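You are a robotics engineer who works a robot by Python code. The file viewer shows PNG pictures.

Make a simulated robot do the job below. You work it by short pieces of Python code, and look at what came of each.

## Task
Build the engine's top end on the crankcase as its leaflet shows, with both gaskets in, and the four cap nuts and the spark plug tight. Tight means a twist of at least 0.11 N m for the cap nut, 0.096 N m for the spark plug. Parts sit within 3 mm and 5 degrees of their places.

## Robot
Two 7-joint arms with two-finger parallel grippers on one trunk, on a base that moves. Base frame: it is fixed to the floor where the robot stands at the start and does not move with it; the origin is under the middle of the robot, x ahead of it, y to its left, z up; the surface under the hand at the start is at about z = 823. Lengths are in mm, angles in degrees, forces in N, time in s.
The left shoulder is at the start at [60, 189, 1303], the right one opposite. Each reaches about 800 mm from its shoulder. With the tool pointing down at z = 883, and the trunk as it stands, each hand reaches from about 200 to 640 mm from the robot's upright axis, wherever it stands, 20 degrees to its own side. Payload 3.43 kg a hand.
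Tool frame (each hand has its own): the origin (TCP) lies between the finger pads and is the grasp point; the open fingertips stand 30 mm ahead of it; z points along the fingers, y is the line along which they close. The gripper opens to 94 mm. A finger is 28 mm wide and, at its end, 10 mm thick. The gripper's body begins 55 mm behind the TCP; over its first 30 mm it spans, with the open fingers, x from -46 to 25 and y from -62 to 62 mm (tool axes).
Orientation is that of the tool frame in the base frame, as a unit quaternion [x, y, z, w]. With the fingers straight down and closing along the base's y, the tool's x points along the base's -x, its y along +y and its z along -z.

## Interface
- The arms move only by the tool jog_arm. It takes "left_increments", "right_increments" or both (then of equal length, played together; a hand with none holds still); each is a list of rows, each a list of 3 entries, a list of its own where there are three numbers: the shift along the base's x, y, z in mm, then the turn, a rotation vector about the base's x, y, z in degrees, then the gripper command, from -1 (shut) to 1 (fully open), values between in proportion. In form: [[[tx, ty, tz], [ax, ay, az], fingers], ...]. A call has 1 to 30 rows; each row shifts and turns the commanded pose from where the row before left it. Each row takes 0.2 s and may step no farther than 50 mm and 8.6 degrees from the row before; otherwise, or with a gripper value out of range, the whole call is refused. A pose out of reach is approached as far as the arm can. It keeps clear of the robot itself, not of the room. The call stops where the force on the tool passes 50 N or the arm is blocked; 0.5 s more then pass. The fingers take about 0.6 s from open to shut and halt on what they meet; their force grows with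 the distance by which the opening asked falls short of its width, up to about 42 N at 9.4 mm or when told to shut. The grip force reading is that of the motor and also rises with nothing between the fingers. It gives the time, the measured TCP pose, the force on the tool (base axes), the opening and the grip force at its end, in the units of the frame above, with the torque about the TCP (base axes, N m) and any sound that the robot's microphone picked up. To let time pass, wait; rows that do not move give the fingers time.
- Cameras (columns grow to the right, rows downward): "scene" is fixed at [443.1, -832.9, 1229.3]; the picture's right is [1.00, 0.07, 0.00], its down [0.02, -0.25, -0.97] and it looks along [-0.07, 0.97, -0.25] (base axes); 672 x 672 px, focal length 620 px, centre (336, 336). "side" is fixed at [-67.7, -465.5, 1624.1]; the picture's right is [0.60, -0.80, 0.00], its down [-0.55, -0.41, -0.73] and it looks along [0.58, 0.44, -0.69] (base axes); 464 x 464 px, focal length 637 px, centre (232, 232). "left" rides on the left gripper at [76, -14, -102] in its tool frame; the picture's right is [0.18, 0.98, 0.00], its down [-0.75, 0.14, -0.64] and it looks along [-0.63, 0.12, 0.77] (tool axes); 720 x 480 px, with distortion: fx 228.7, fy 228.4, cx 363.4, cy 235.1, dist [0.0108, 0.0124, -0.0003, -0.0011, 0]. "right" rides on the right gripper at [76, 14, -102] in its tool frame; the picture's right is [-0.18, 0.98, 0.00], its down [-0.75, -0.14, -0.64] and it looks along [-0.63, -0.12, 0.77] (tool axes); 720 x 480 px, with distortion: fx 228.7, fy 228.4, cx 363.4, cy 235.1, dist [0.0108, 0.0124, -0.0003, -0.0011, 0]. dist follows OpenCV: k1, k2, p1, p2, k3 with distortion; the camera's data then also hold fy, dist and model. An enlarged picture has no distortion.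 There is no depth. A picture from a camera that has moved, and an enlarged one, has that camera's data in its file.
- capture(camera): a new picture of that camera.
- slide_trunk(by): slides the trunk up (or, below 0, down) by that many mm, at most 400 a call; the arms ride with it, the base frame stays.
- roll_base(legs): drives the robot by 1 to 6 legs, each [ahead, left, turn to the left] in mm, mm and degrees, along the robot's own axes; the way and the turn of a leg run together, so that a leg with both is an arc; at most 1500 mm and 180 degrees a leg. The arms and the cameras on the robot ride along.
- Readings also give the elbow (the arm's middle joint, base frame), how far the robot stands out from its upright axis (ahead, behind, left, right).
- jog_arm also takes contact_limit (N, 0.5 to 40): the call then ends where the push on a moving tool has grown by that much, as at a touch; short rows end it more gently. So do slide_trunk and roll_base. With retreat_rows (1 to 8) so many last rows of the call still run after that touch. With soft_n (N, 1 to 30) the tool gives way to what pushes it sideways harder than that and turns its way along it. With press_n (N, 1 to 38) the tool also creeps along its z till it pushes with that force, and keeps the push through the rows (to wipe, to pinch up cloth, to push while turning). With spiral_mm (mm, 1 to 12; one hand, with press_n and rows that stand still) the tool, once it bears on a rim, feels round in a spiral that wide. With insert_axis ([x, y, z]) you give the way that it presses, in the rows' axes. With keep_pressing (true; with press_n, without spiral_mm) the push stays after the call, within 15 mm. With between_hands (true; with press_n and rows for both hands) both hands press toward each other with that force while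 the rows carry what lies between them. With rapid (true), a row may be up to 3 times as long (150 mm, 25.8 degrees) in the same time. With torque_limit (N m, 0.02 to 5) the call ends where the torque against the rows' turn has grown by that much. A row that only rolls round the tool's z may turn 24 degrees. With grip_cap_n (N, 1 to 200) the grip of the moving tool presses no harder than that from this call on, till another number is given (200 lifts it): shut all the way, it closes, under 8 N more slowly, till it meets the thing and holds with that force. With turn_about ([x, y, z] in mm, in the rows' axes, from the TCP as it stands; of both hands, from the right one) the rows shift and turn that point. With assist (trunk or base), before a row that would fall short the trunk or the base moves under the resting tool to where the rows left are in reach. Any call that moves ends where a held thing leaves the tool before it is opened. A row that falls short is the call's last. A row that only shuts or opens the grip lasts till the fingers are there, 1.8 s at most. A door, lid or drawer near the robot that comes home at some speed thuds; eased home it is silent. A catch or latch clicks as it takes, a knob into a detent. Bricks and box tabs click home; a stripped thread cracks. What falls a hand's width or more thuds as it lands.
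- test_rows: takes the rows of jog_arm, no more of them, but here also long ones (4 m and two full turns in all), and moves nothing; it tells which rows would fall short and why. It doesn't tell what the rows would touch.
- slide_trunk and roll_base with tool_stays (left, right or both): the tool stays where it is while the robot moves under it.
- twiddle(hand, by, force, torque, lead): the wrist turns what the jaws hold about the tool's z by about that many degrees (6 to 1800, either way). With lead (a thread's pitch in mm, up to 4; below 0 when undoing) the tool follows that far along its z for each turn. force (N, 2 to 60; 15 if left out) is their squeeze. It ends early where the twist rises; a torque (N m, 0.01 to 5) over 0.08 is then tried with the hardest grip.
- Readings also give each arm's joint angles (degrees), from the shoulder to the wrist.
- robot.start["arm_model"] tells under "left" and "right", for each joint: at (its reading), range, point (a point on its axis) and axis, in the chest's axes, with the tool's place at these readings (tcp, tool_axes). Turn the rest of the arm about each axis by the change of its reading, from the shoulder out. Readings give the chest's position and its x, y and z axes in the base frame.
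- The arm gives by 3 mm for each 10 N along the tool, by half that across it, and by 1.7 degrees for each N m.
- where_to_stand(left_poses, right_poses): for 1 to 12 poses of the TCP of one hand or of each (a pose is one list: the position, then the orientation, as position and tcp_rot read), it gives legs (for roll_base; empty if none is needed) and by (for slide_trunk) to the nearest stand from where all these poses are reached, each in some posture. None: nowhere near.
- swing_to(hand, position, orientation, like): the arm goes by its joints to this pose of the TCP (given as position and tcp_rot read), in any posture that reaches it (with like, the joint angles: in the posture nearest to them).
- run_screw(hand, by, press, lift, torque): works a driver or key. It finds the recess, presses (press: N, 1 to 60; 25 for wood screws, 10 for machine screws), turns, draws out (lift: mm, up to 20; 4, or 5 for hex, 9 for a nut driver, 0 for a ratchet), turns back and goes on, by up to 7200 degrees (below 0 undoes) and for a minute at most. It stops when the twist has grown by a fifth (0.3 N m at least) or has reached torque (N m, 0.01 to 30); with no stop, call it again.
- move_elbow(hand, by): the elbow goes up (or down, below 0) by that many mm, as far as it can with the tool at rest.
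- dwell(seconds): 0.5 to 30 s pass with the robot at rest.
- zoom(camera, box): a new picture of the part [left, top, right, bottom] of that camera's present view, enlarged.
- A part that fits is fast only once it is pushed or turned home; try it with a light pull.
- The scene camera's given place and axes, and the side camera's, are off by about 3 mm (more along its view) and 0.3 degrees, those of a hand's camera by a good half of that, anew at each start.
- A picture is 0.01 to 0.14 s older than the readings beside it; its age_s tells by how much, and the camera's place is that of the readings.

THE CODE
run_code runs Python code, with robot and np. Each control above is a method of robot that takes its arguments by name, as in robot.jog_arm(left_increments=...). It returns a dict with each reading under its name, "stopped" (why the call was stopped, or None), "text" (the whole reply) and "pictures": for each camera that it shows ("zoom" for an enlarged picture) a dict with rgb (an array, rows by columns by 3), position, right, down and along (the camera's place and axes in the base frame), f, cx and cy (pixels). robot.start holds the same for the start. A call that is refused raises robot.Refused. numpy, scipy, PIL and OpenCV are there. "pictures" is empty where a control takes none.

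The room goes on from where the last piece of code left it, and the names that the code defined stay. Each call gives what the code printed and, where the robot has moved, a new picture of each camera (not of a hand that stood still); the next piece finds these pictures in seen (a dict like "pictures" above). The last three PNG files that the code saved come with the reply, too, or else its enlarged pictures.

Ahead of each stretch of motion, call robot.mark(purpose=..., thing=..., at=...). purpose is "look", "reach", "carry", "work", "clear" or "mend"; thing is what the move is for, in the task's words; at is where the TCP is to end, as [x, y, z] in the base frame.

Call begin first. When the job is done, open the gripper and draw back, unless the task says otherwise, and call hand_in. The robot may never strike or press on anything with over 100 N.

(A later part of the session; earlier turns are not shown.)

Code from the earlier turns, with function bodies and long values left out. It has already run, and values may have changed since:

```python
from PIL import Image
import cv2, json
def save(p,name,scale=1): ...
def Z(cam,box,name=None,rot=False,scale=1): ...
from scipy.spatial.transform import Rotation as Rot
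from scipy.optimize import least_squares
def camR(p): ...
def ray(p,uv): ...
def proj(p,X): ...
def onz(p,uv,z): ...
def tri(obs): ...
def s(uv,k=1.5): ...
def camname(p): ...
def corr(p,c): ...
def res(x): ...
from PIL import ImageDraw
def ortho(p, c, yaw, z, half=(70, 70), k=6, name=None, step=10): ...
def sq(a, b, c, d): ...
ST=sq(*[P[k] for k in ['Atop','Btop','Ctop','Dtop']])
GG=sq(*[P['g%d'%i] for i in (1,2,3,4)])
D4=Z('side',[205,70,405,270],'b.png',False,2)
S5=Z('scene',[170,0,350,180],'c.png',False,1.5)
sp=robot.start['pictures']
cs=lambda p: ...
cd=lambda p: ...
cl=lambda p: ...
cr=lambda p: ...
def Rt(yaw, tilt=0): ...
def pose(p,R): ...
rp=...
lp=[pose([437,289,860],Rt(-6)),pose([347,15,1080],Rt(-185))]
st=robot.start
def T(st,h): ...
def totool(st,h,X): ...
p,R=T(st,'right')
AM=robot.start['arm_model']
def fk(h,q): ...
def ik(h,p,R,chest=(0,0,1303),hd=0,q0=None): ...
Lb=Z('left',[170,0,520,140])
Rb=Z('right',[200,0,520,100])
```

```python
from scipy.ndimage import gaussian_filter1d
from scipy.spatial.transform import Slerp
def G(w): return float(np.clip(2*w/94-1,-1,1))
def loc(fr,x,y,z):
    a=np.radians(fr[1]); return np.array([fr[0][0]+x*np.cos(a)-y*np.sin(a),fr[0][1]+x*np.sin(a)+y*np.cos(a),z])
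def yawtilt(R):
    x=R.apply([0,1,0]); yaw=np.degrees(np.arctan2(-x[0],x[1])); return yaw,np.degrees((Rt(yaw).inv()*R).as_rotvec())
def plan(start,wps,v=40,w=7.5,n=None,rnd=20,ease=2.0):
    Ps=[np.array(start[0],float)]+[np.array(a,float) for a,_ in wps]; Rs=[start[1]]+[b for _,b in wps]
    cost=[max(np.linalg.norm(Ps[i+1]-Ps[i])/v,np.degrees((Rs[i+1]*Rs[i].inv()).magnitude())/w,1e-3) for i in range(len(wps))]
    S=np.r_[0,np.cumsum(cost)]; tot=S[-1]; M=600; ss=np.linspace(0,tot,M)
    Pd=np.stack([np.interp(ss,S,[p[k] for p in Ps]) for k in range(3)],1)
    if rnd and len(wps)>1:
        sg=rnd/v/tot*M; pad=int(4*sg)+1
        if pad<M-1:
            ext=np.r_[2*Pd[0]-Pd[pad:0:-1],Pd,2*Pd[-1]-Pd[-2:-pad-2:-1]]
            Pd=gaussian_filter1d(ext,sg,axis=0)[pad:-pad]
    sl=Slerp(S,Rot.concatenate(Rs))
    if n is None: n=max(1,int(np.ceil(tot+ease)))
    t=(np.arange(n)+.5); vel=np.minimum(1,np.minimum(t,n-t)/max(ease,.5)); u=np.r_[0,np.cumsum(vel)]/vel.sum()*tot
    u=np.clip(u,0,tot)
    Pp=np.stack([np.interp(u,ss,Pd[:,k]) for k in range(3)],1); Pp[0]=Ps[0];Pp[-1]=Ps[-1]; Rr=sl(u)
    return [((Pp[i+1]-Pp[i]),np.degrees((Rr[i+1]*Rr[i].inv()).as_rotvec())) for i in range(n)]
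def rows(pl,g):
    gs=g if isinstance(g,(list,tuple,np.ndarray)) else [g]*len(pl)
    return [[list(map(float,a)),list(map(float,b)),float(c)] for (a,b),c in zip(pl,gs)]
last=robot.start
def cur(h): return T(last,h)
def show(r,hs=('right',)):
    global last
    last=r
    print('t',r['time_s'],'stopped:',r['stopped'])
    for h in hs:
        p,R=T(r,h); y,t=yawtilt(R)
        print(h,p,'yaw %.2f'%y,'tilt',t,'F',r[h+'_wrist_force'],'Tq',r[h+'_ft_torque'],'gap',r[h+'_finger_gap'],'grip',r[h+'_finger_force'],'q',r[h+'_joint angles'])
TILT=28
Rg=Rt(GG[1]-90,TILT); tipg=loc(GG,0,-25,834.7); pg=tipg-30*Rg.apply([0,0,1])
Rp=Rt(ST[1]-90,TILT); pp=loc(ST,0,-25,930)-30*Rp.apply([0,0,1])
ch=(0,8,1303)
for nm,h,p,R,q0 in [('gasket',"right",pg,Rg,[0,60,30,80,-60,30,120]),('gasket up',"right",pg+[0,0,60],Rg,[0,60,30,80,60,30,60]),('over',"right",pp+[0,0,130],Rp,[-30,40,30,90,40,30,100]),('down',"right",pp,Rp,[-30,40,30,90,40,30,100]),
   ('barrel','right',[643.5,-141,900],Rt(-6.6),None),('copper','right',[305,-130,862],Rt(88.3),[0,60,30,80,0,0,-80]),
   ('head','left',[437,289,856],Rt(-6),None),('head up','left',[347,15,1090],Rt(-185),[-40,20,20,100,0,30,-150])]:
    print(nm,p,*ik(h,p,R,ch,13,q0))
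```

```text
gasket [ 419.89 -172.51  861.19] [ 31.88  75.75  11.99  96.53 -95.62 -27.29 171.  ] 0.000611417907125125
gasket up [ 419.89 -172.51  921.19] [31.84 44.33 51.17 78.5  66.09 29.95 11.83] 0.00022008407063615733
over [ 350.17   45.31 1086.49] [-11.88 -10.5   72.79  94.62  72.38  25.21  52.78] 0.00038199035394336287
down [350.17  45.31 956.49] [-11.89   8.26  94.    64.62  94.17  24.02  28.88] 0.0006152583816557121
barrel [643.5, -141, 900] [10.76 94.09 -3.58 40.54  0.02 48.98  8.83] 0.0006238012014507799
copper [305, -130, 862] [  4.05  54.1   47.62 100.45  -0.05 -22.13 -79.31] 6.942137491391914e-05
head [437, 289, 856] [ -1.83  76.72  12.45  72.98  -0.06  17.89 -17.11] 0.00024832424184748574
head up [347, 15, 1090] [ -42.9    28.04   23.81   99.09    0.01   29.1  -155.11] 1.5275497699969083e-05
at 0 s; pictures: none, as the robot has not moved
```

```python
robot.mark(purpose='reach',thing='green base gasket (stand so that all parts are in reach)',at=[375,-165,1255])
r=robot.roll_base(legs=[[0,8,13]])
print(r['text']); show(r,('left','right'))
```

```text
time_s: 4.0
left_position: [260.3, 125.0, 1259.6]
left_tcp_rot: [-0.088, 0.996, 0.0, 0.0]
left_wrist_force: [0.2, 0.2, -0.1]
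left_ft_torque: [-0.01, 0.02, -0.01]
left_finger_gap: 93.9
left_finger_force: 0.0
left_joint angles: [-28.5, -6.9, 8.6, 129.5, 0.0, 48.8, 28.5]
left_elbow: [45.4, 195.8, 1618.4]
right_position: [366.4, -183.4, 1253.8]
right_tcp_rot: [-0.089, 0.996, 0.0, 0.0]
right_wrist_force: [0.2, 0.0, 0.6]
right_ft_torque: [0.0, 0.01, 0.0]
right_finger_gap: 93.9
right_finger_force: 0.1
right_joint angles: [13.1, -3.0, 11.6, 123.1, 0.0, 48.4, -13.1]
right_elbow: [142.2, -172.9, 1612.3]
trunk travel left (down, up): [-875.0, 115.0]
robot x, y, heading: [0.8, 2.8, 10.2]
stands out: [376.0, 253.0, 277.0, 314.0]
chest position: [0.3, 5.3, 1302.7]
chest axes: [[0.9844, 0.176, -0.0005], [-0.176, 0.9844, 0.0004], [0.0006, -0.0003, 1.0]]
stops so far: 1
stopped in leg 1: the robot was blocked (the scanner: something stands in the base's way); the commanded pose is now the measured one
t 4.0 stopped: stopped in leg 1: the robot was blocked (the scanner: something stands in the base's way); the commanded pose is now the measured one
left [ 260.3  125.  1259.6] yaw 10.10 tilt [0. 0. 0.] F [0.2, 0.2, -0.1] Tq [-0.01, 0.02, -0.01] gap 93.9 grip 0.0 q [-28.5, -6.9, 8.6, 129.5, 0.0, 48.8, 28.5]
right [ 366.4 -183.4 1253.8] yaw 10.21 tilt [0. 0. 0.] F [0.2, 0.0, 0.6] Tq [0.0, 0.01, 0.0] gap 93.9 grip 0.1 q [13.1, -3.0, 11.6, 123.1, 0.0, 48.4, -13.1]
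at 4 s; pictures: scene, right, left, side
```

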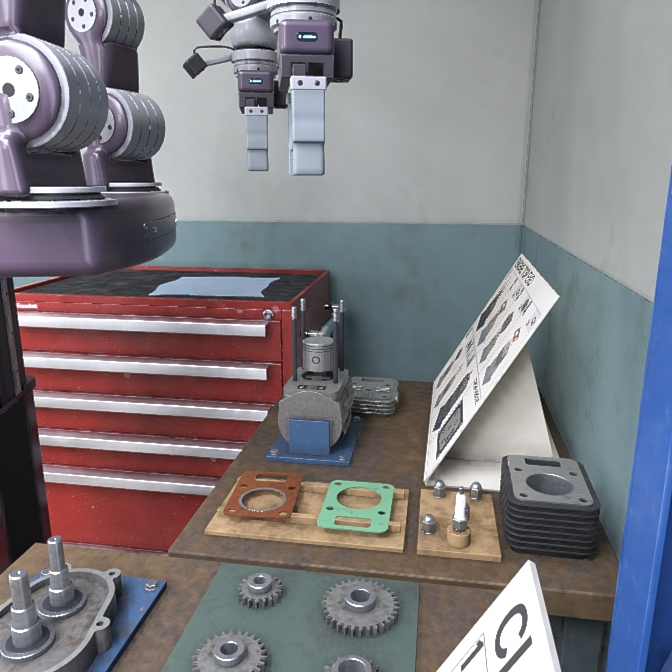

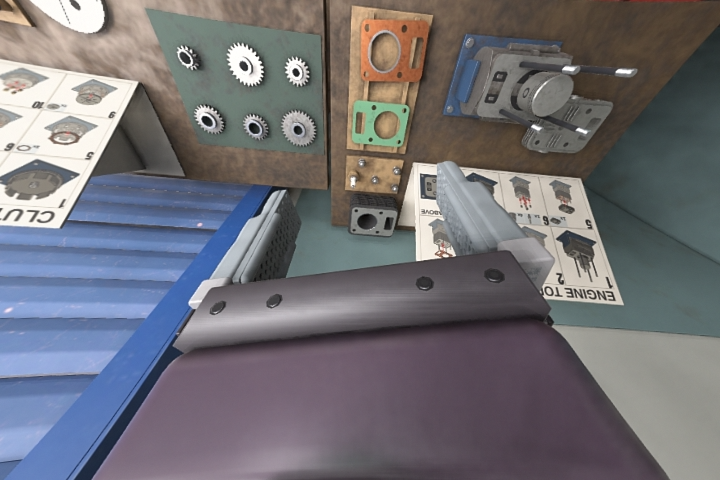

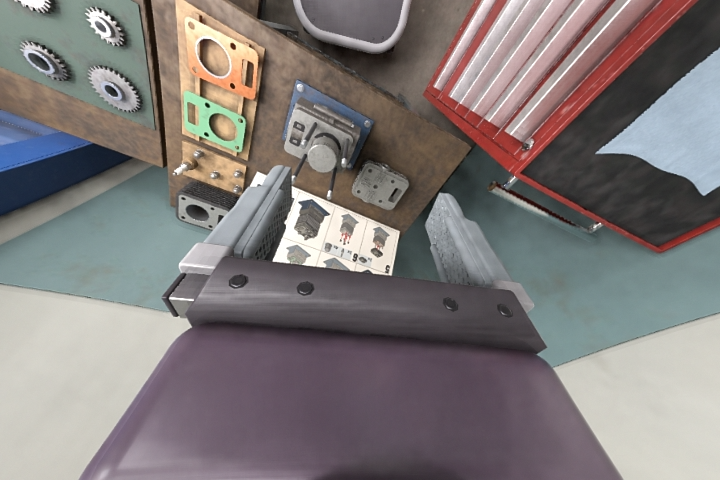

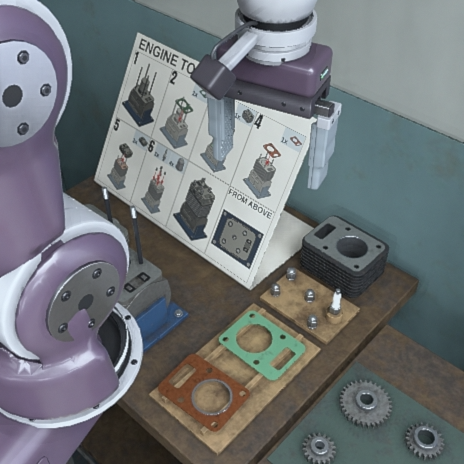

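```python
Z('side',[243,120,308,195],'a.png',False,2);
def test(h,wps,start=None):
    p,R=cur(h); rr=[]
    for a,b in wps:
        rr.append([list(map(float,np.array(a)-p)),list(map(float,np.degrees((b*R.inv()).as_rotvec()))),1.0]); p,R=np.array(a,float),b
    t=robot.test_rows(**{h+'_increments':rr}); print(t['text'])
ch=np.array(last['chest position']); HD=10.15
for z in (1303,1260):
  for p in ([643.5,-141,900],[643.5,-141,940],[620,-150,1000]): print(z,p,*ik('right',p,Rt(-6.6),(ch[0],ch[1],z),HD))
test('right',[([600,-160,1000],Rt(-6.6)),([643.5,-141,940],Rt(-6.6)),([643.5,-141,900],Rt(-6.6))])
test('right',[(pg+[0,0,45],Rg),(pg,Rg),(pg+[0,0,60],Rg),(pp+[20,-100,135],Rp),(pp+[0,0,130],Rp),(pp,Rp)])
Rc=Z('right',[335,150,415,240],'b.png',False,1.5)
Rd=Z('right',[345,95,415,150],'c.png',False,1.5)
```

```text
1303 [643.5, -141, 900] [ 7.17 98.94 -6.48 33.96  0.02 53.6   9.57] 0.0009978808163074945
1303 [643.5, -141, 940] [ 7.17 88.15 -2.91 43.59  0.02 51.19  9.57] 0.0005409679830201427
1303 [620, -150, 1000] [ 8.01 70.02  3.46 61.07  0.02 45.48  8.72] 0.0002489104050465824
1260 [643.5, -141, 900] [ 7.17 87.5  -2.74 44.12  0.02 51.15  9.57] 0.0005269144868646835
1260 [643.5, -141, 940] [ 7.17 79.85 -1.13 49.69  0.02 51.61  9.57] 0.0004094877364537466
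1260 [620, -150, 1000] [ 8.01 64.19  3.42 63.92  0.02 48.5   8.72] 0.00023217064253883103
every row is in reach
every row is in reach
at 4 s; pictures: scene, side, a.png, b.png, c.png
```

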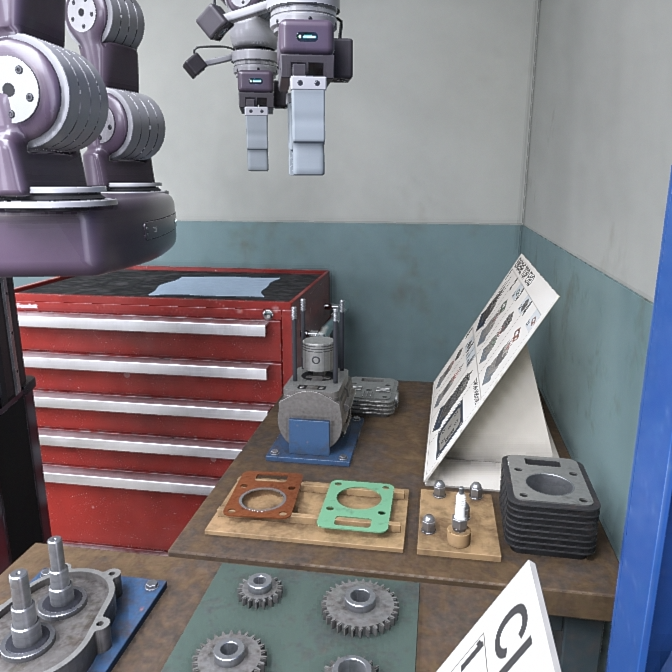

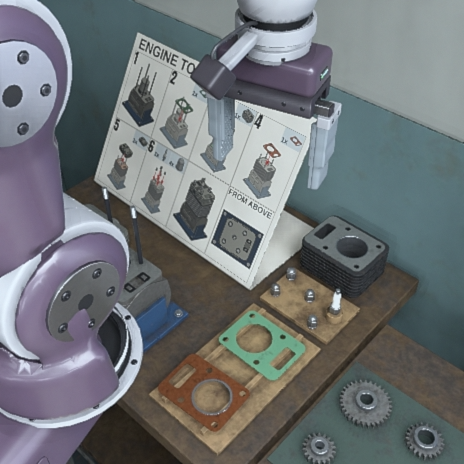

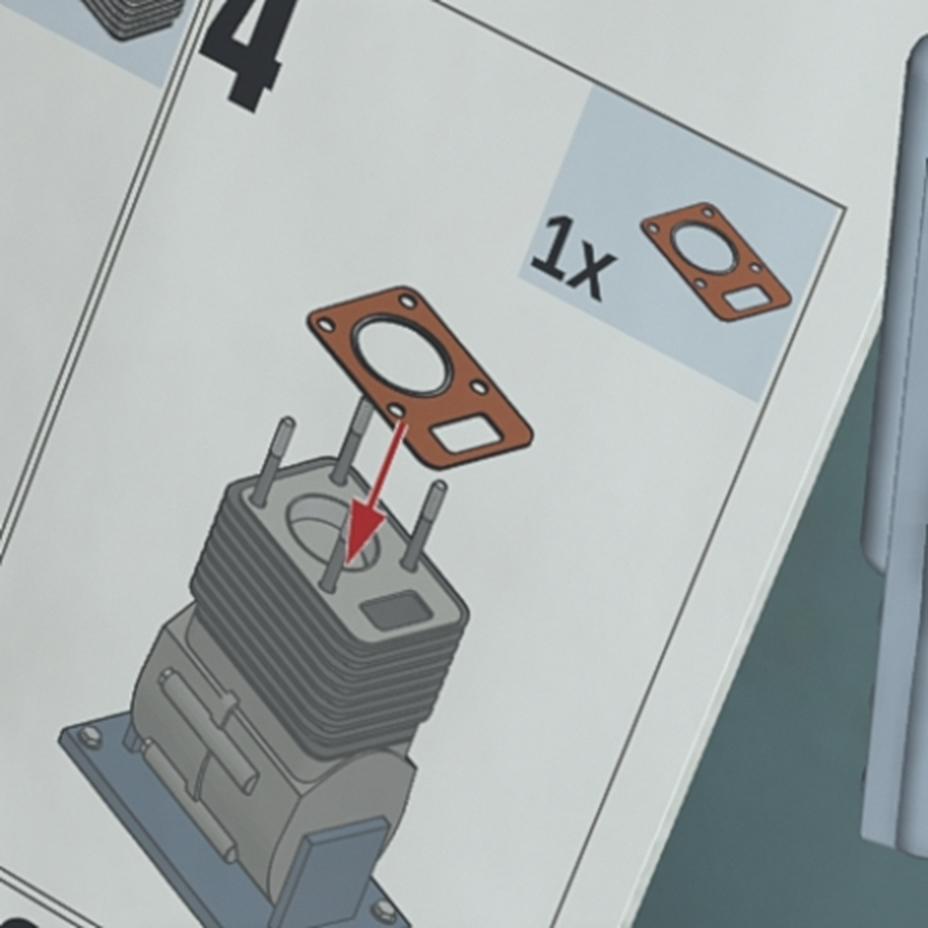

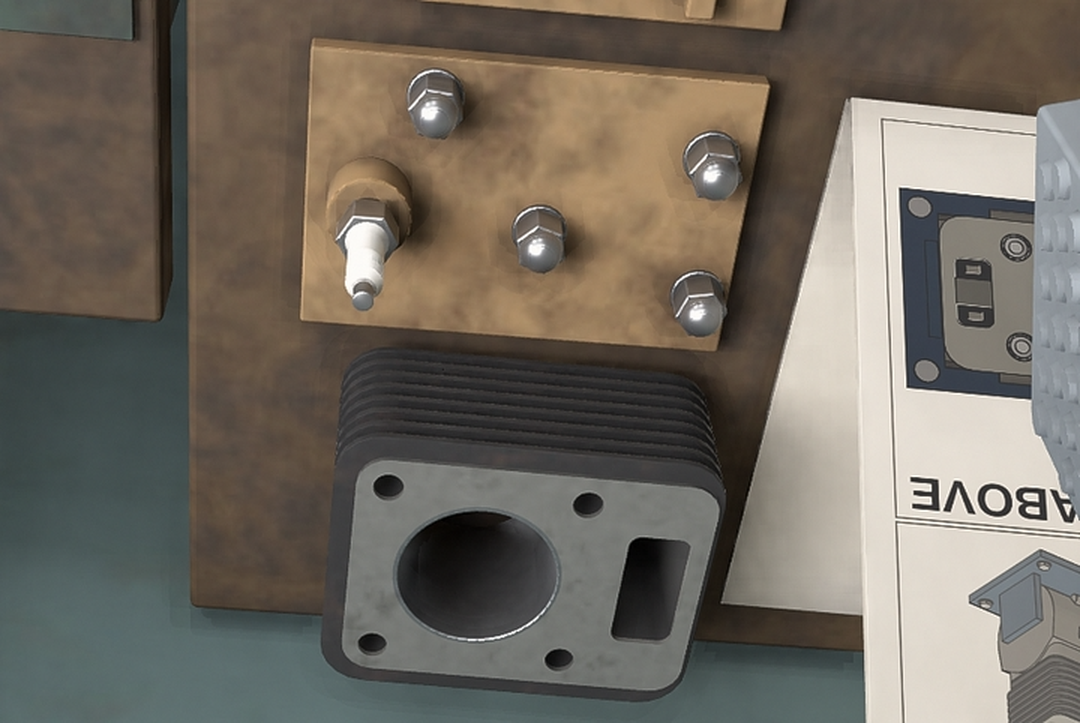

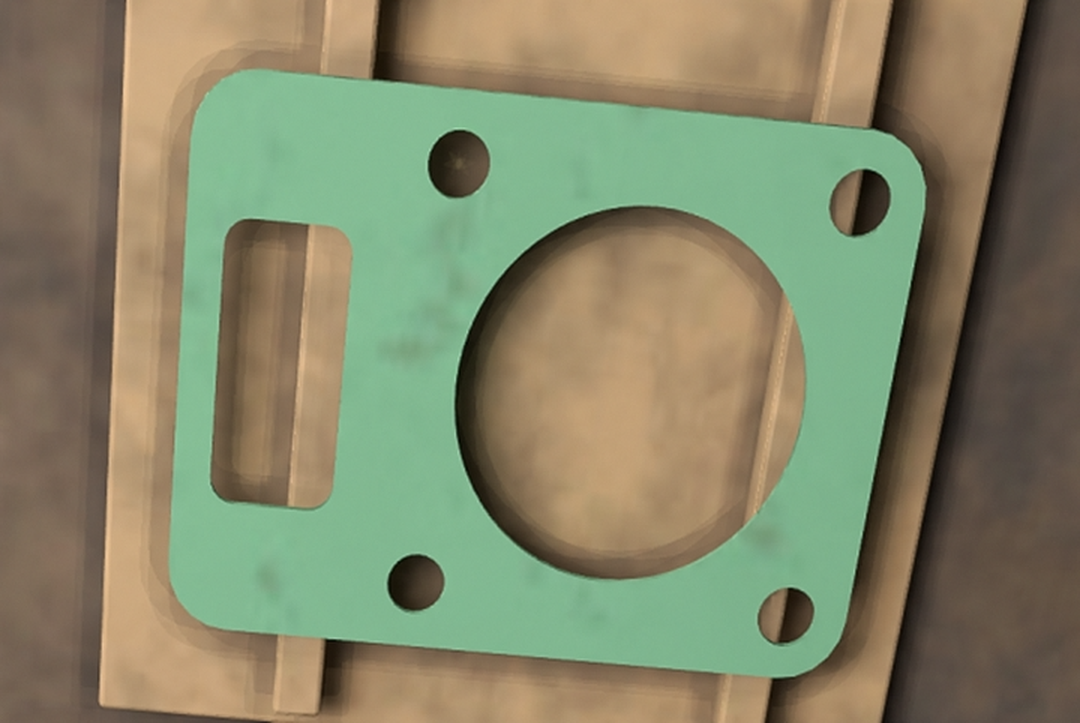

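```python
CMD={}
def move(h,wps,g,v=40,w=7.5,rnd=20,ease=2.0,start=None,quiet=False,tail=0,**kw):
    pl=plan(start or cur(h),wps,v=v,w=w,rnd=rnd,ease=ease); rr=rows(pl,g)
    rr+=[[[0,0,0],[0,0,0],rr[-1][2]]]*tail
    r=None
    for i in range(0,len(rr),30):
        r=robot.jog_arm(**{h+'_increments':rr[i:i+30]},**kw)
        if r['stopped']: break
    CMD[h]=(np.array(wps[-1][0],float),wps[-1][1])
    show(r,(h,)); return r
def move2(wl,gl,wr,gr,v=40,w=7.5,**kw):
    n=max(len(plan(cur('left'),wl,v,w)),len(plan(cur('right'),wr,v,w)))
    a=rows(plan(cur('left'),wl,v,w,n=n),gl); b=rows(plan(cur('right'),wr,v,w,n=n),gr)
    for i in range(0,n,30):
        r=robot.jog_arm(left_increments=a[i:i+30],right_increments=b[i:i+30],**kw)
        if r['stopped']: break
    CMD['left']=(np.array(wl[-1][0],float),wl[-1][1]); CMD['right']=(np.array(wr[-1][0],float),wr[-1][1])
    show(r,('left','right')); return r
robot.mark(purpose='reach',thing='green base gasket',at=[float(a) for a in pg])
r=move2([([432,280,1100],Rt(-6))],G(13),[(pg+[0,0,35],Rg)],1.0)
print(pg+[0,0,35])
```

```text
t 8.5 stopped: None
left [ 430.3  280.  1100.8] yaw -5.73 tilt [-0.01 -0.11  0.  ] F [-0.8, -0.4, 0.2] Tq [0.0, 0.0, -0.04] gap 13.3 grip 0.0 q [0.7, 33.7, 15.1, 97.4, 0.0, 33.5, -16.7]
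right [ 419.4 -173.5  898. ] yaw -95.56 tilt [ 0.14 28.09  0.03] F [-0.4, -0.1, -0.1] Tq [-0.01, 0.01, 0.03] gap 93.9 grip 0.1 q [27.6, 54.8, 39.5, 83.1, 73.3, 28.8, 5.3]
[ 419.89 -172.51  896.19]
at 9 s; pictures: scene, right, left, side
```

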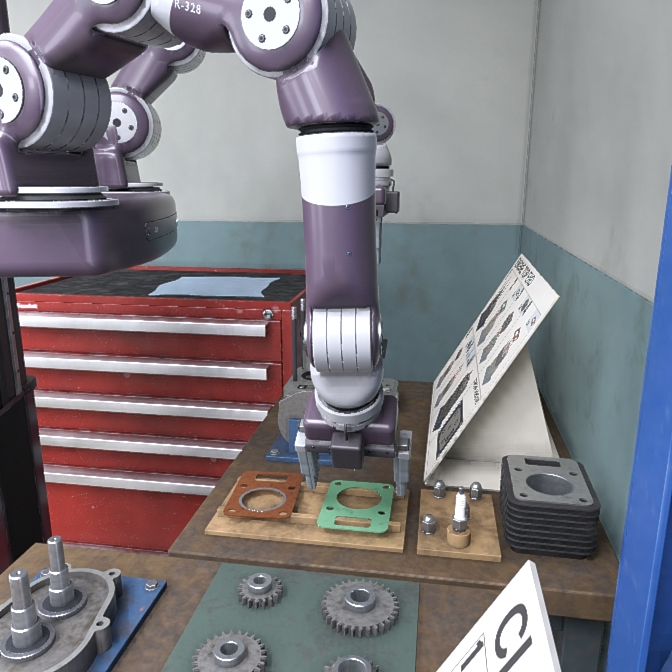

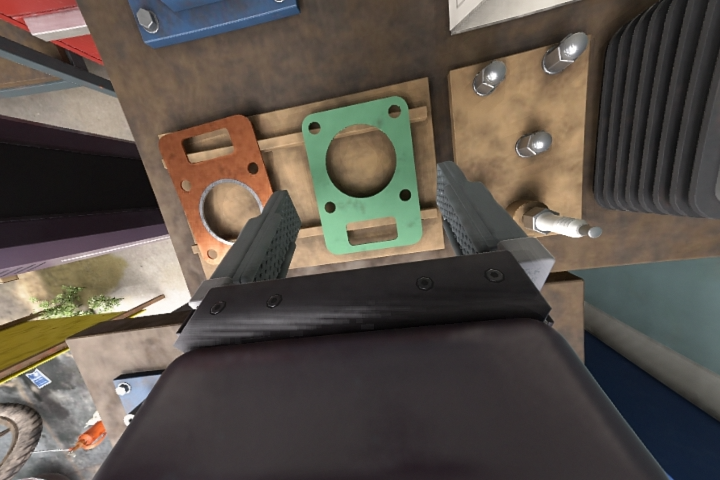

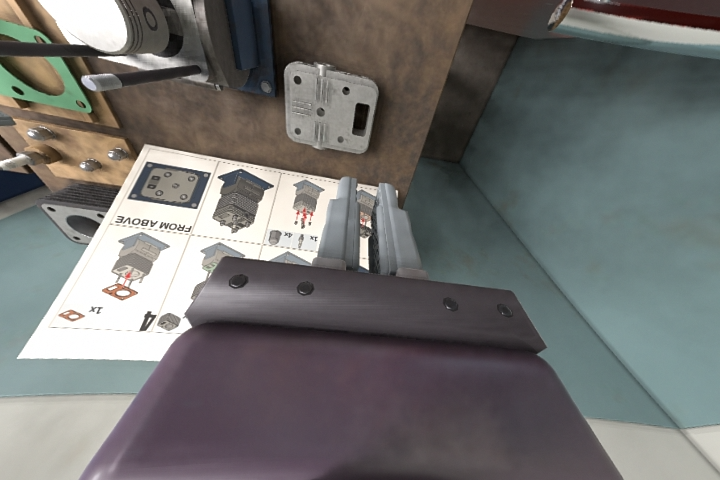

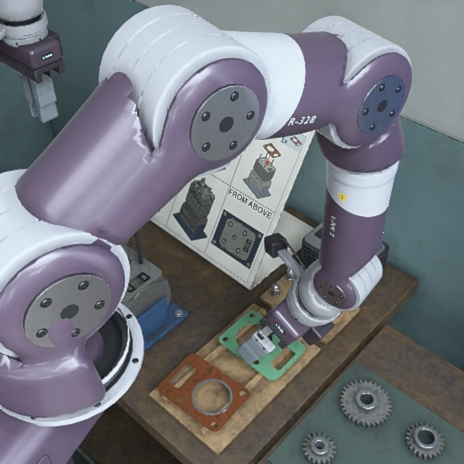

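```python
from scipy.ndimage import map_coordinates
HOLES=[((-31,-31),4.75),((-31,31),4.75),((31,-31),4.75),((31,31),4.75)]
def fr2R(x): return Rot.from_euler('z',x[3],degrees=True)*Rot.from_rotvec(np.radians([x[4],x[5],0]))
def edgepts(p,x,c,r,span,n=60,mode='max',thr=0):
    R=fr2R(x); an=np.linspace(0,2*np.pi,n,endpoint=False); ds=np.linspace(-span,span,81)
    im=cv2.GaussianBlur(p['rgb'].astype(np.float32),(0,0),0.7); out=[]
    for a in an:
        L=np.stack([c[0]+(r+ds)*np.cos(a),c[1]+(r+ds)*np.sin(a),0*ds+(c[2] if len(c)>2 else 0)],1)
        uv=proj(p,R.apply(L)+x[:3])
        if uv[:,0].min()<1 or uv[:,1].min()<1 or uv[:,0].max()>im.shape[1]-2 or uv[:,1].max()>im.shape[0]-2: continue
        v=np.stack([map_coordinates(im[...,k],[uv[:,1],uv[:,0]],order=1) for k in range(3)],1)
        g=np.linalg.norm(gaussian_filter1d(v,1.5,axis=0,order=1),axis=1)
        pk=[i for i in range(2,79) if g[i]>=g[i-1] and g[i]>g[i+1] and g[i]>=(0.999 if mode=='max' else 0.45)*g[2:79].max()]
        if not pk: continue
        i=pk[-1] if mode!='in' else pk[0]
        if g[i]<thr: continue
        d=(g[i-1]-g[i+1])/(2*(g[i-1]-2*g[i]+g[i+1])-1e-9)
        out.append(uv[i]+d*(uv[i+1]-uv[i-1])/2)
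    return np.array(out).reshape(-1,2)
def fitpose(pics,x0,circles,free=(0,1,2,3,4,5),spans=(3,1.5,0.8),mode='out',name=None,fitr=True,scale=1.5):
    x=np.array(x0,float); free=list(free); rs=np.array([c[1] for c in circles],float); ur=sorted(set(rs)); ri=[ur.index(a) for a in rs]; rad=np.array(ur)
    for span in spans:
        D=[]
        for p in pics:
            for j,(c,_) in enumerate(circles):
                e=edgepts(p,x,c,rad[ri[j]],span,mode=mode if span<2 else 'max')
                if len(e): 
                    dd=np.c_[(e[:,0]-p['cx'])/p['f'],(e[:,1]-p['cy'])/p['f'],np.ones(len(e))]@camR(p)
                    D.append((p,j,e,dd))
        def f(y):
            xx=x.copy(); xx[free]=y[:len(free)]; rr=y[len(free):] if fitr else rad; Ri=fr2R(xx).inv(); o=[]
            for p,j,e,dd in D:
                c=circles[j][0]; oo=Ri.apply(np.array(p['position'])-xx[:3]); d=Ri.apply(dd); zc=c[2] if len(c)>2 else 0
                q=oo+d*((zc-oo[2])/d[:,2])[:,None]; o.append(np.hypot(q[:,0]-c[0],q[:,1]-c[1])-rr[ri[j]])
            return np.concatenate(o)
        sol=least_squares(f,np.r_[x[free],rad] if fitr else x[free],loss='cauchy',f_scale=max(0.08,span/8))
        x[free]=sol.x[:len(free)]
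        if fitr: rad=sol.x[len(free):]
    print('pose',x,'radii',rad,'med res %.3f'%np.median(abs(sol.fun)),'inl %.2f'%np.mean(abs(sol.fun)<0.2))
    if name:
        p=pics[0]; I=Image.fromarray(p['rgb']).resize((int(p['rgb'].shape[1]*scale),int(p['rgb'].shape[0]*scale)),Image.LANCZOS); d=ImageDraw.Draw(I)
        for j,(c,_) in enumerate(circles):
            an=np.linspace(0,2*np.pi,40); L=np.stack([c[0]+rad[ri[j]]*np.cos(an),c[1]+rad[ri[j]]*np.sin(an),0*an+(c[2] if len(c)>2 else 0)],1)
            for u,v in (proj(p,fr2R(x).apply(L)+x[:3])+.5)*scale-.5: d.ellipse([u-1,v-1,u+1,v+1],fill=(255,0,0))
        I.save(name)
    return x
def zoomat(cam,X,pad=6,base=None,name=None,scale=1.5):
    base=base or robot.capture(camera=cam)['pictures'][cam]
    uv=proj(base,X); H,W=base['rgb'].shape[:2]
    b=[max(0,uv[:,0].min()-pad),max(0,uv[:,1].min()-pad),min(W,uv[:,0].max()+pad),min(H,uv[:,1].max()+pad)]
    return Z(cam,[int(round(a)) for a in b],name,False,scale)
def corners(x,h=38): return fr2R(x).apply([[-h,-h,0],[-h,h,0],[h,-h,0],[h,h,0]])+np.array(x[:3])
xg0=[*GG[0],GG[1],0,0]
zg=zoomat('right',corners(xg0),base=seen['right'])
xg=fitpose([zg],xg0,HOLES+[((0,0),27.5)],name='a.png')
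xg=fitpose([zg],xg0,HOLES+[((0,0),27.5)],free=(0,1,2,3))
print(xg0)
# finger model overlay
def toolpts(p,st,h,L,name,scale=1.5):
    pp_,R=T(st,h); I=Image.fromarray(p['rgb']).resize((int(p['rgb'].shape[1]*scale),int(p['rgb'].shape[0]*scale)),Image.LANCZOS); d=ImageDraw.Draw(I)
    for u,v in (proj(p,R.apply(L)+pp_)+.5)*scale-.5: d.ellipse([u-2,v-2,u+2,v+2],fill=(255,0,0))
    I.save(name)
zf=Z('right',[255,140,495,260])
toolpts(zf,last,'right',[[x,y,z] for x in (-14,14) for y in (-47,47) for z in (30,20,10,0)],'b.png')
zs=Z('scene',[280,410,430,560]); toolpts(cs(zs),last,'right',[[x,y,z] for x in (-14,14) for y in (-47,47) for z in (30,)],'c.png')
```

```text
pose [ 423.71 -132.22  835.61   -5.43   -0.18    0.41] radii [ 4.71 27.95] med res 0.040 inl 0.92
pose [ 423.69 -132.23  835.7    -5.46    0.      0.  ] radii [ 4.72 27.94] med res 0.038 inl 0.88
[np.float64(423.4949921998696), np.float64(-133.5945638729664), np.float64(837.4856703975987), np.float64(-5.288068210640643), 0, 0]
at 9 s; pictures: a.png, b.png, c.png
```

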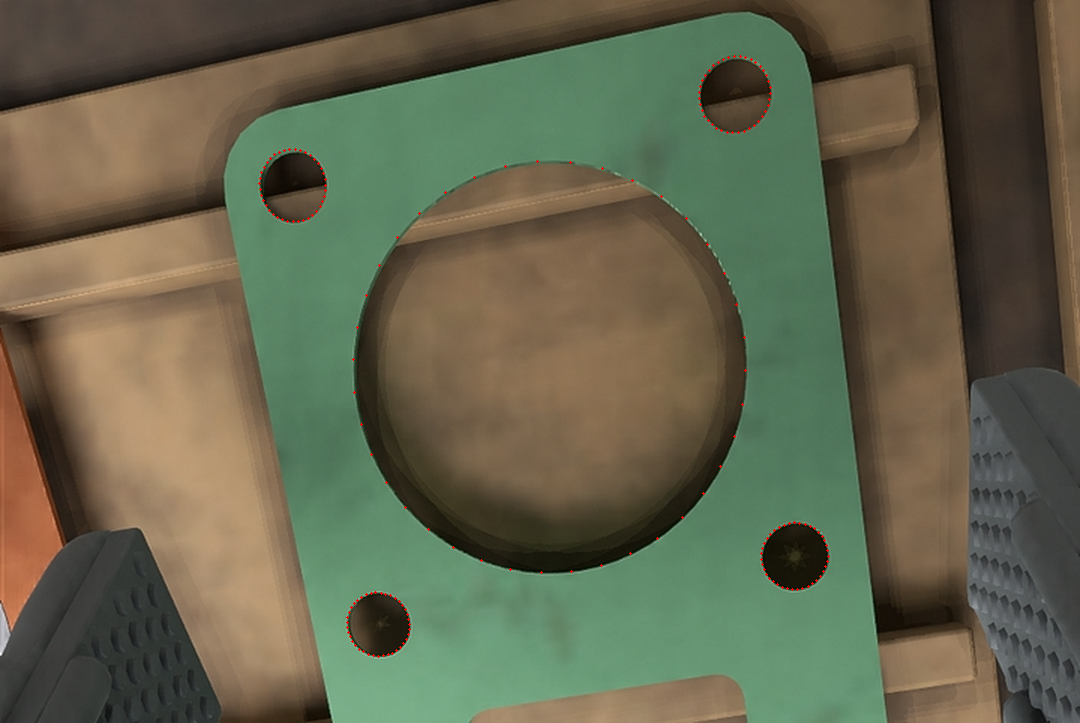

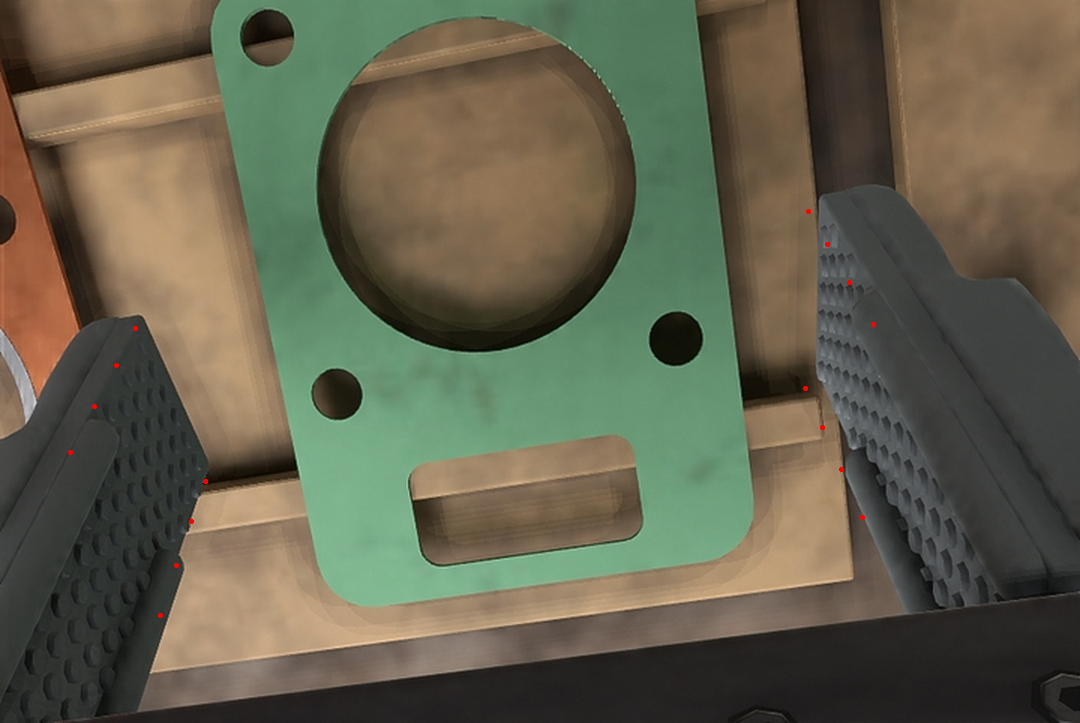

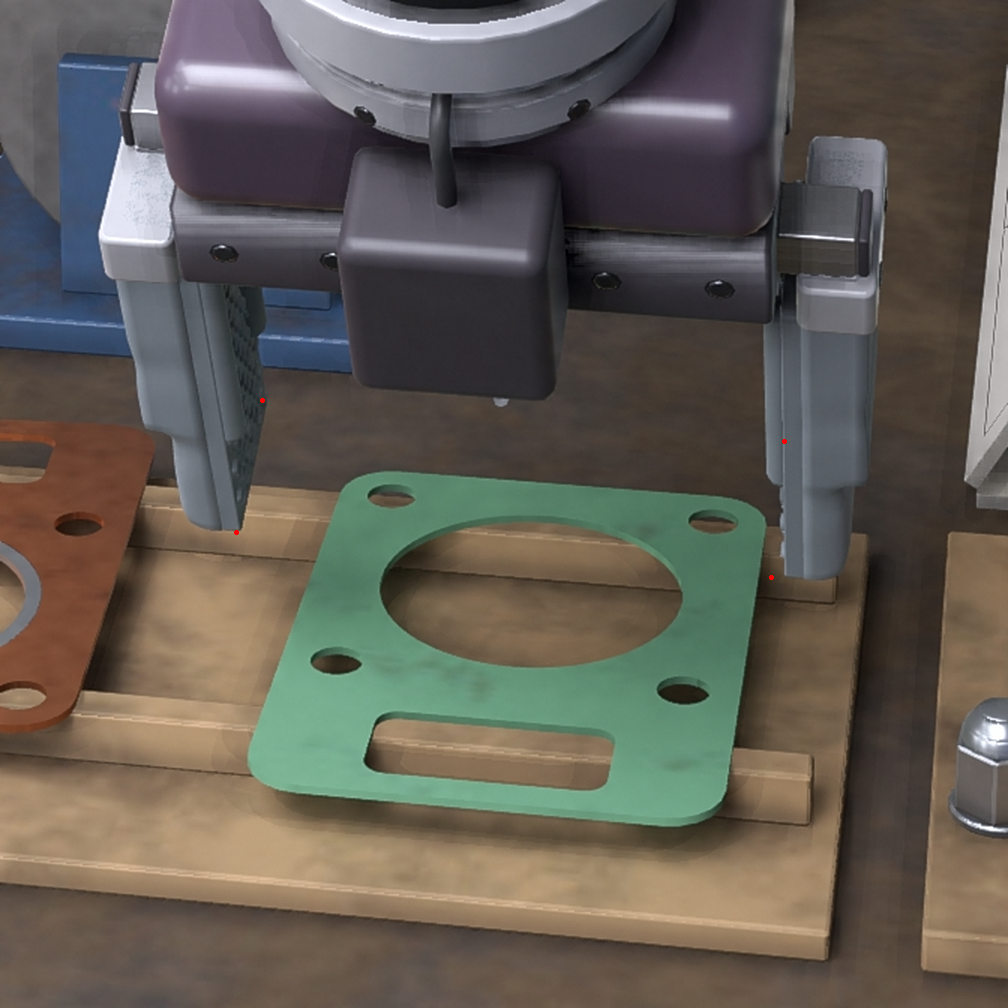

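```python
GGc=((422.2,-134.3),-5.45)
Rg=Rt(GGc[1]-90,TILT); pg=loc(GGc,0,-25,835.0)-30*Rg.apply([0,0,1])
r=move('right',[(pg,Rg)],1.0,v=8,ease=1.5,contact_limit=5)
if not r['stopped']:
    r=robot.jog_arm(right_increments=[[[0,0,0],[0,0,0],-1]],grip_cap_n=15); show(r)
zs=Z('scene',[280,430,430,580],'a.png')
```

```text
t 10.6 stopped: None
right [ 417.4 -172.1  861. ] yaw -95.47 tilt [ 0.2  28.18  0.05] F [-0.4, 0.3, 0.3] Tq [0.0, 0.0, 0.03] gap 93.9 grip 0.0 q [27.7, 61.5, 39.9, 76.8, 74.7, 28.6, 3.7]
t 12.2 stopped: None
right [ 417.2 -171.9  860.9] yaw -95.43 tilt [ 0.01 27.86  0.  ] F [-0.6, 1.0, 0.1] Tq [0.01, -0.02, -0.01] gap 80.9 grip 12.1 q [27.5, 61.3, 40.3, 76.8, 75.2, 28.3, 3.2]
at 12 s; pictures: scene, right, side, a.png
```

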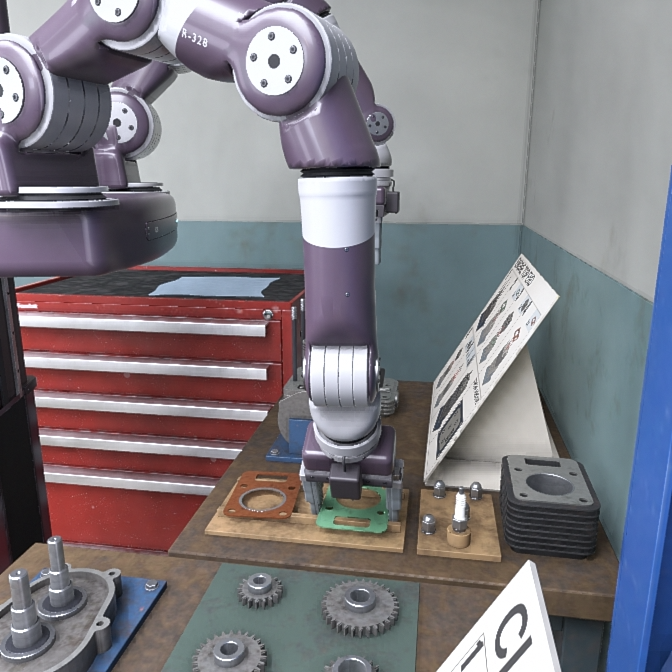

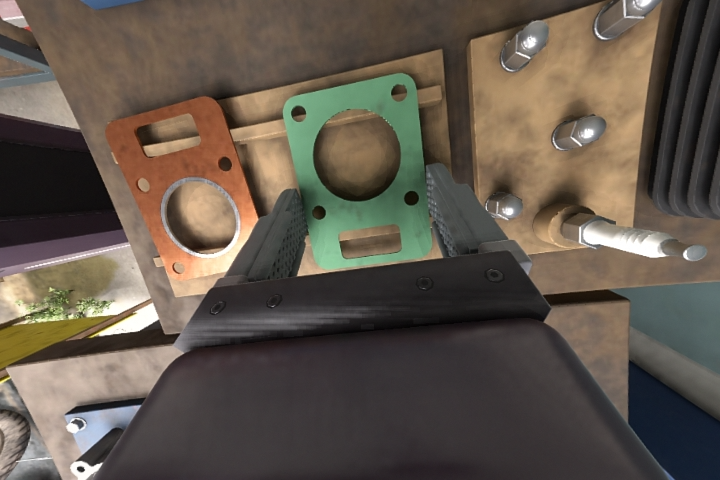

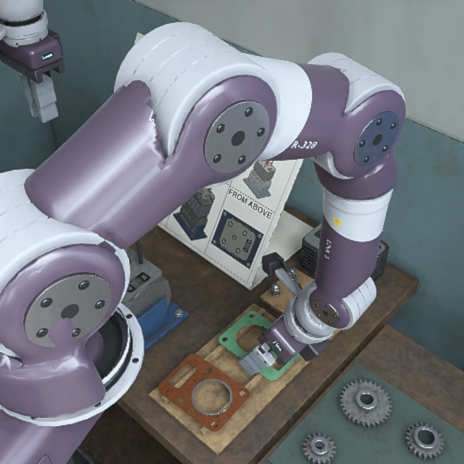

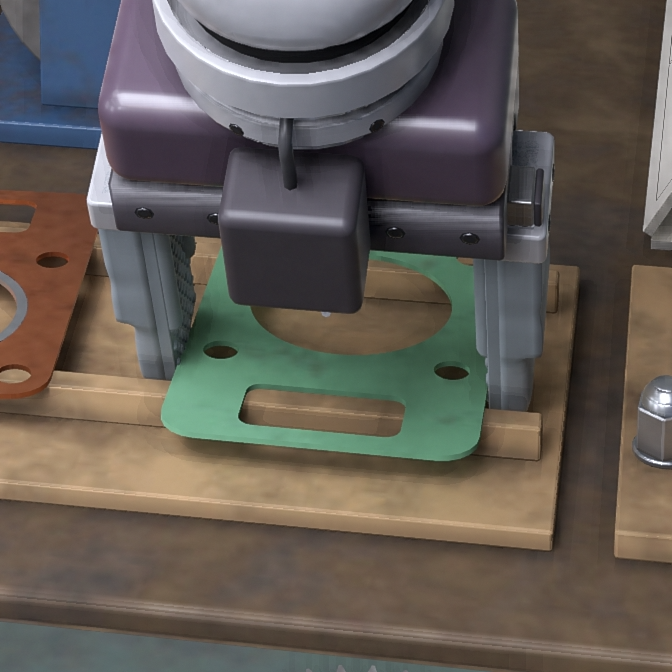

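```python
def inhand(h,x):
    p,R=cur(h); return R.inv().apply(np.array(x[:3])-p), R.inv()*fr2R(x)
def part(h,ih):
    p,R=cur(h); Rp_=R*ih[1]; e=Rp_.apply([1,0,0]); yaw=np.degrees(np.arctan2(e[1],e[0])); t=np.degrees((Rot.from_euler('z',yaw,degrees=True).inv()*Rp_).as_rotvec())
    return np.r_[p+R.apply(ih[0]),yaw,t[:2]]
def tcp_for(ih,x):
    R=fr2R(x)*ih[1].inv(); return np.array(x[:3])-R.apply(ih[0]),R
GASK=[(c,4.72) for c,_ in HOLES]+[((0,0),27.95)]
zg=zoomat('right',corners(xg),base=seen['right'])
xg=fitpose([zg],xg,GASK)
ihg=inhand('right',xg); print(ihg[0])
# keep the hand's lean as at the pick (gasket lay level there)
xl=xg.copy(); xl[4:]=0; ihg0=inhand('right',xl)
tgt=tcp_for(ihg0,[ST[0][0]+1,ST[0][1]+1.5,1049,ST[1],0,0]); print(tgt[0],yawtilt(tgt[1]))
p0,R0=cur('right')
robot.mark(purpose='carry',thing='green base gasket onto the studs',at=[float(tgt[0][0]),float(tgt[0][1]),957.0])
r=move('right',[(p0+[0,0,50],R0),(tgt[0]+[25,-115,8],tgt[1]),(tgt[0],tgt[1])],-1,v=35,rnd=18,ease=2.5)
xg=part('right',ihg)
zg=zoomat('right',corners(xg,42)); xg=fitpose([zg],xg,GASK,name='a.png'); ihg=inhand('right',xg); print(ihg[0])
zs=zoomat('scene',[[300,50,1000],[410,120,1080]],name='b.png')
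```

```text
pose [ 421.44 -133.25  836.38   -5.65    0.12    0.43] radii [ 4.7  27.95] med res 0.040 inl 0.89
[22.91  0.57 39.85]
[ 350.77   47.06 1073.52] (np.float64(-95.13317401879482), array([ 0.01, 27.86,  0.  ]))
t 16.0 stopped: None
right [ 352.6   47.5 1073.1] yaw -95.13 tilt [-0.14 27.94 -0.04] F [0.3, -0.1, -0.5] Tq [0.03, -0.02, 0.02] gap 80.9 grip 12.3 q [-15.6, 14.8, 42.7, 111.9, 101.0, 24.2, 22.0]
pose [ 354.99   87.69 1049.3    -5.34    0.13   -0.08] radii [ 4.76 27.93] med res 0.037 inl 0.88
[24.4  -1.28 39.88]
at 16 s; pictures: scene, right, side, a.png, b.png
```

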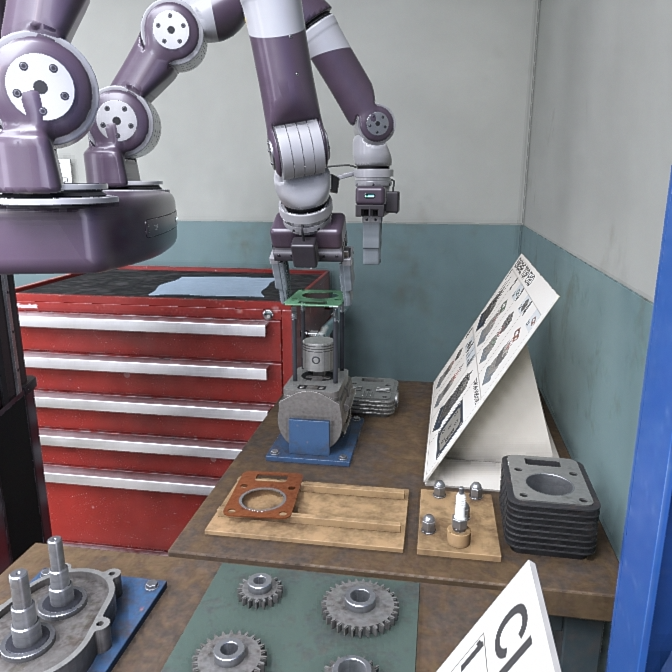

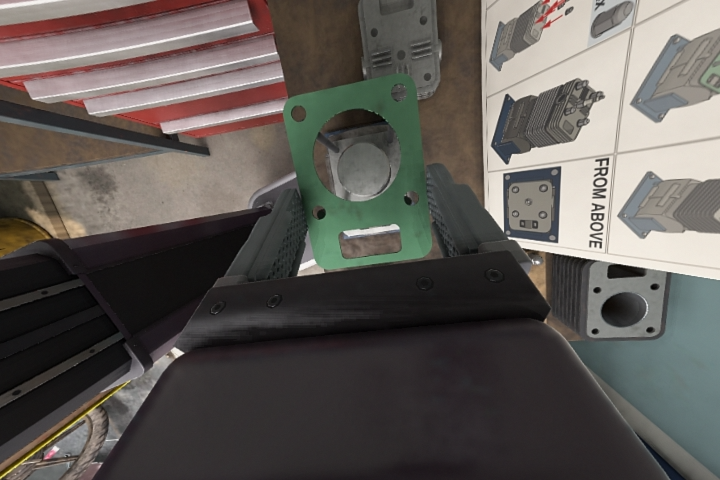

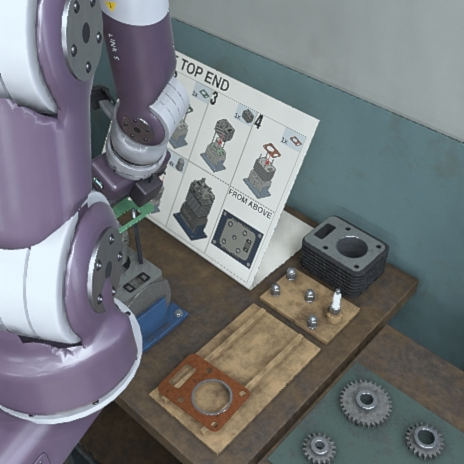

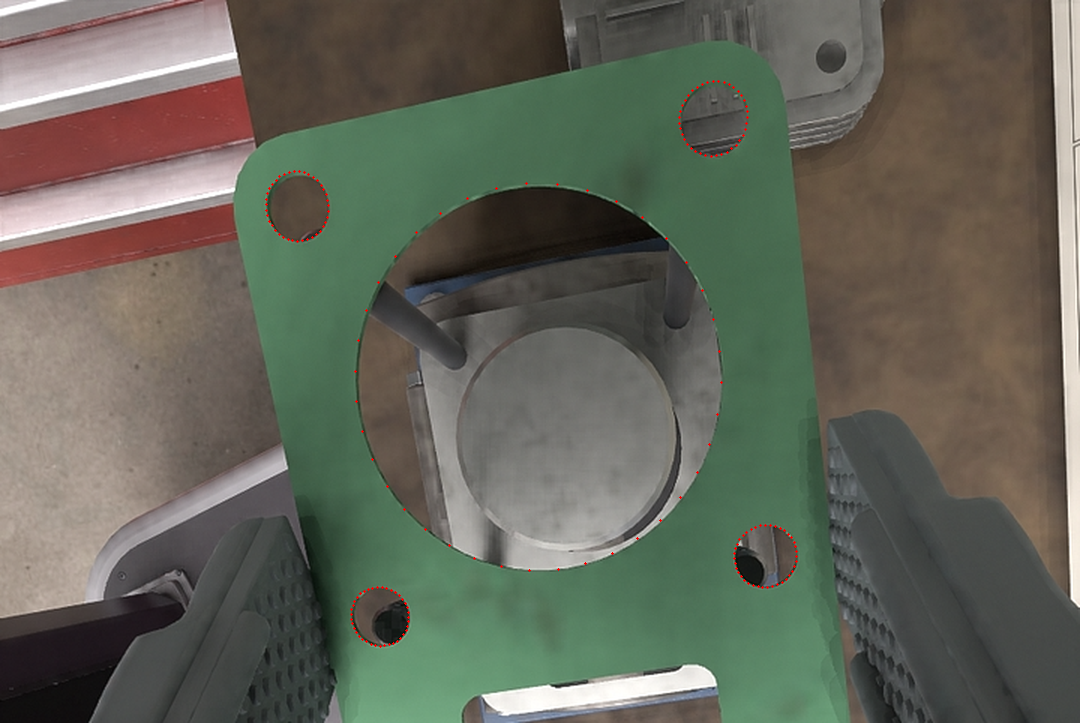

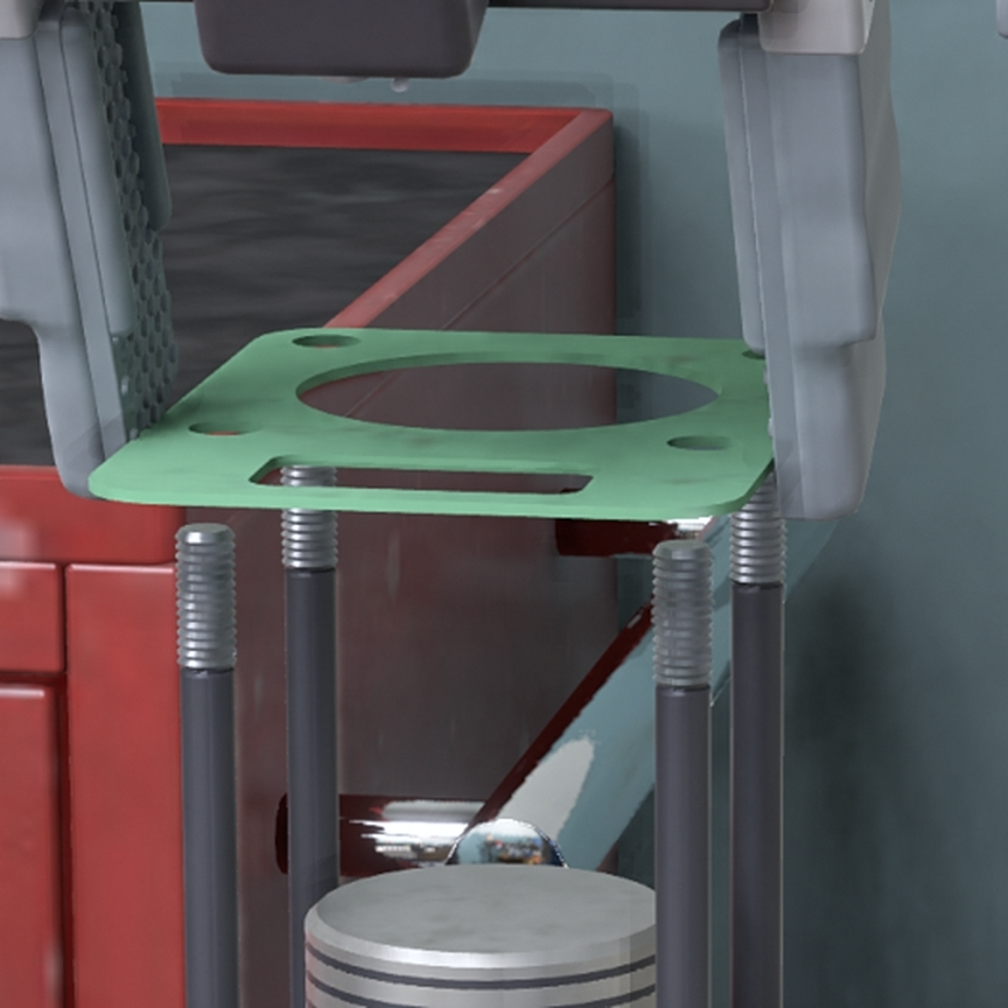

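```python
c=robot.capture(camera='right'); print(c.keys()); print(c['text'])
p=c['pictures']['right']
def camtool(p,st,h):
    pp_,R=T(st,h); return R.inv().apply(np.array(p['position'])-pp_), R.inv().apply(camR(p))
np.set_printoptions(precision=3)
print(camtool(p,last,'right')); print(camtool(zg,last,'right')); print(camtool(last['pictures']['right'],last,'right')); print(camtool(robot.start['pictures']['right'],robot.start,'right'))
print(last['right_position'],last['right_tcp_rot'],p['position'],zg['position'],last['pictures']['right']['position'])
za=zoomat('right',[loc(ST,-31,-31,1036)],pad=22,name='a.png'); zb=zoomat('right',[loc(ST,31,-31,1036)],pad=22,name='b.png')
```

```text
dict_keys(['stopped', 'text', 'taken', 'pictures'])
taken
(array([  77.248,   13.288, -103.088]), array([[-0.185,  0.983, -0.001],
       [-0.755, -0.142, -0.64 ],
       [-0.629, -0.118,  0.768]]))
(array([  77.248,   13.288, -103.088]), array([[-0.185,  0.983, -0.001],
       [-0.755, -0.142, -0.64 ],
       [-0.629, -0.118,  0.768]]))
Traceback (most recent call last):
  File "code21", line 7, in <module>
    print(camtool(p,last,'right')); print(camtool(zg,last,'right')); print(camtool(last['pictures']['right'],last,'right')); print(camtool(robot.start['pictures']['right'],robot.start,'right'))
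                                                                                   ~~~~~~~~~~~~~~~~^^^^^^^^^
KeyError: 'right'
at 16 s; pictures: none, as the robot has not moved
```

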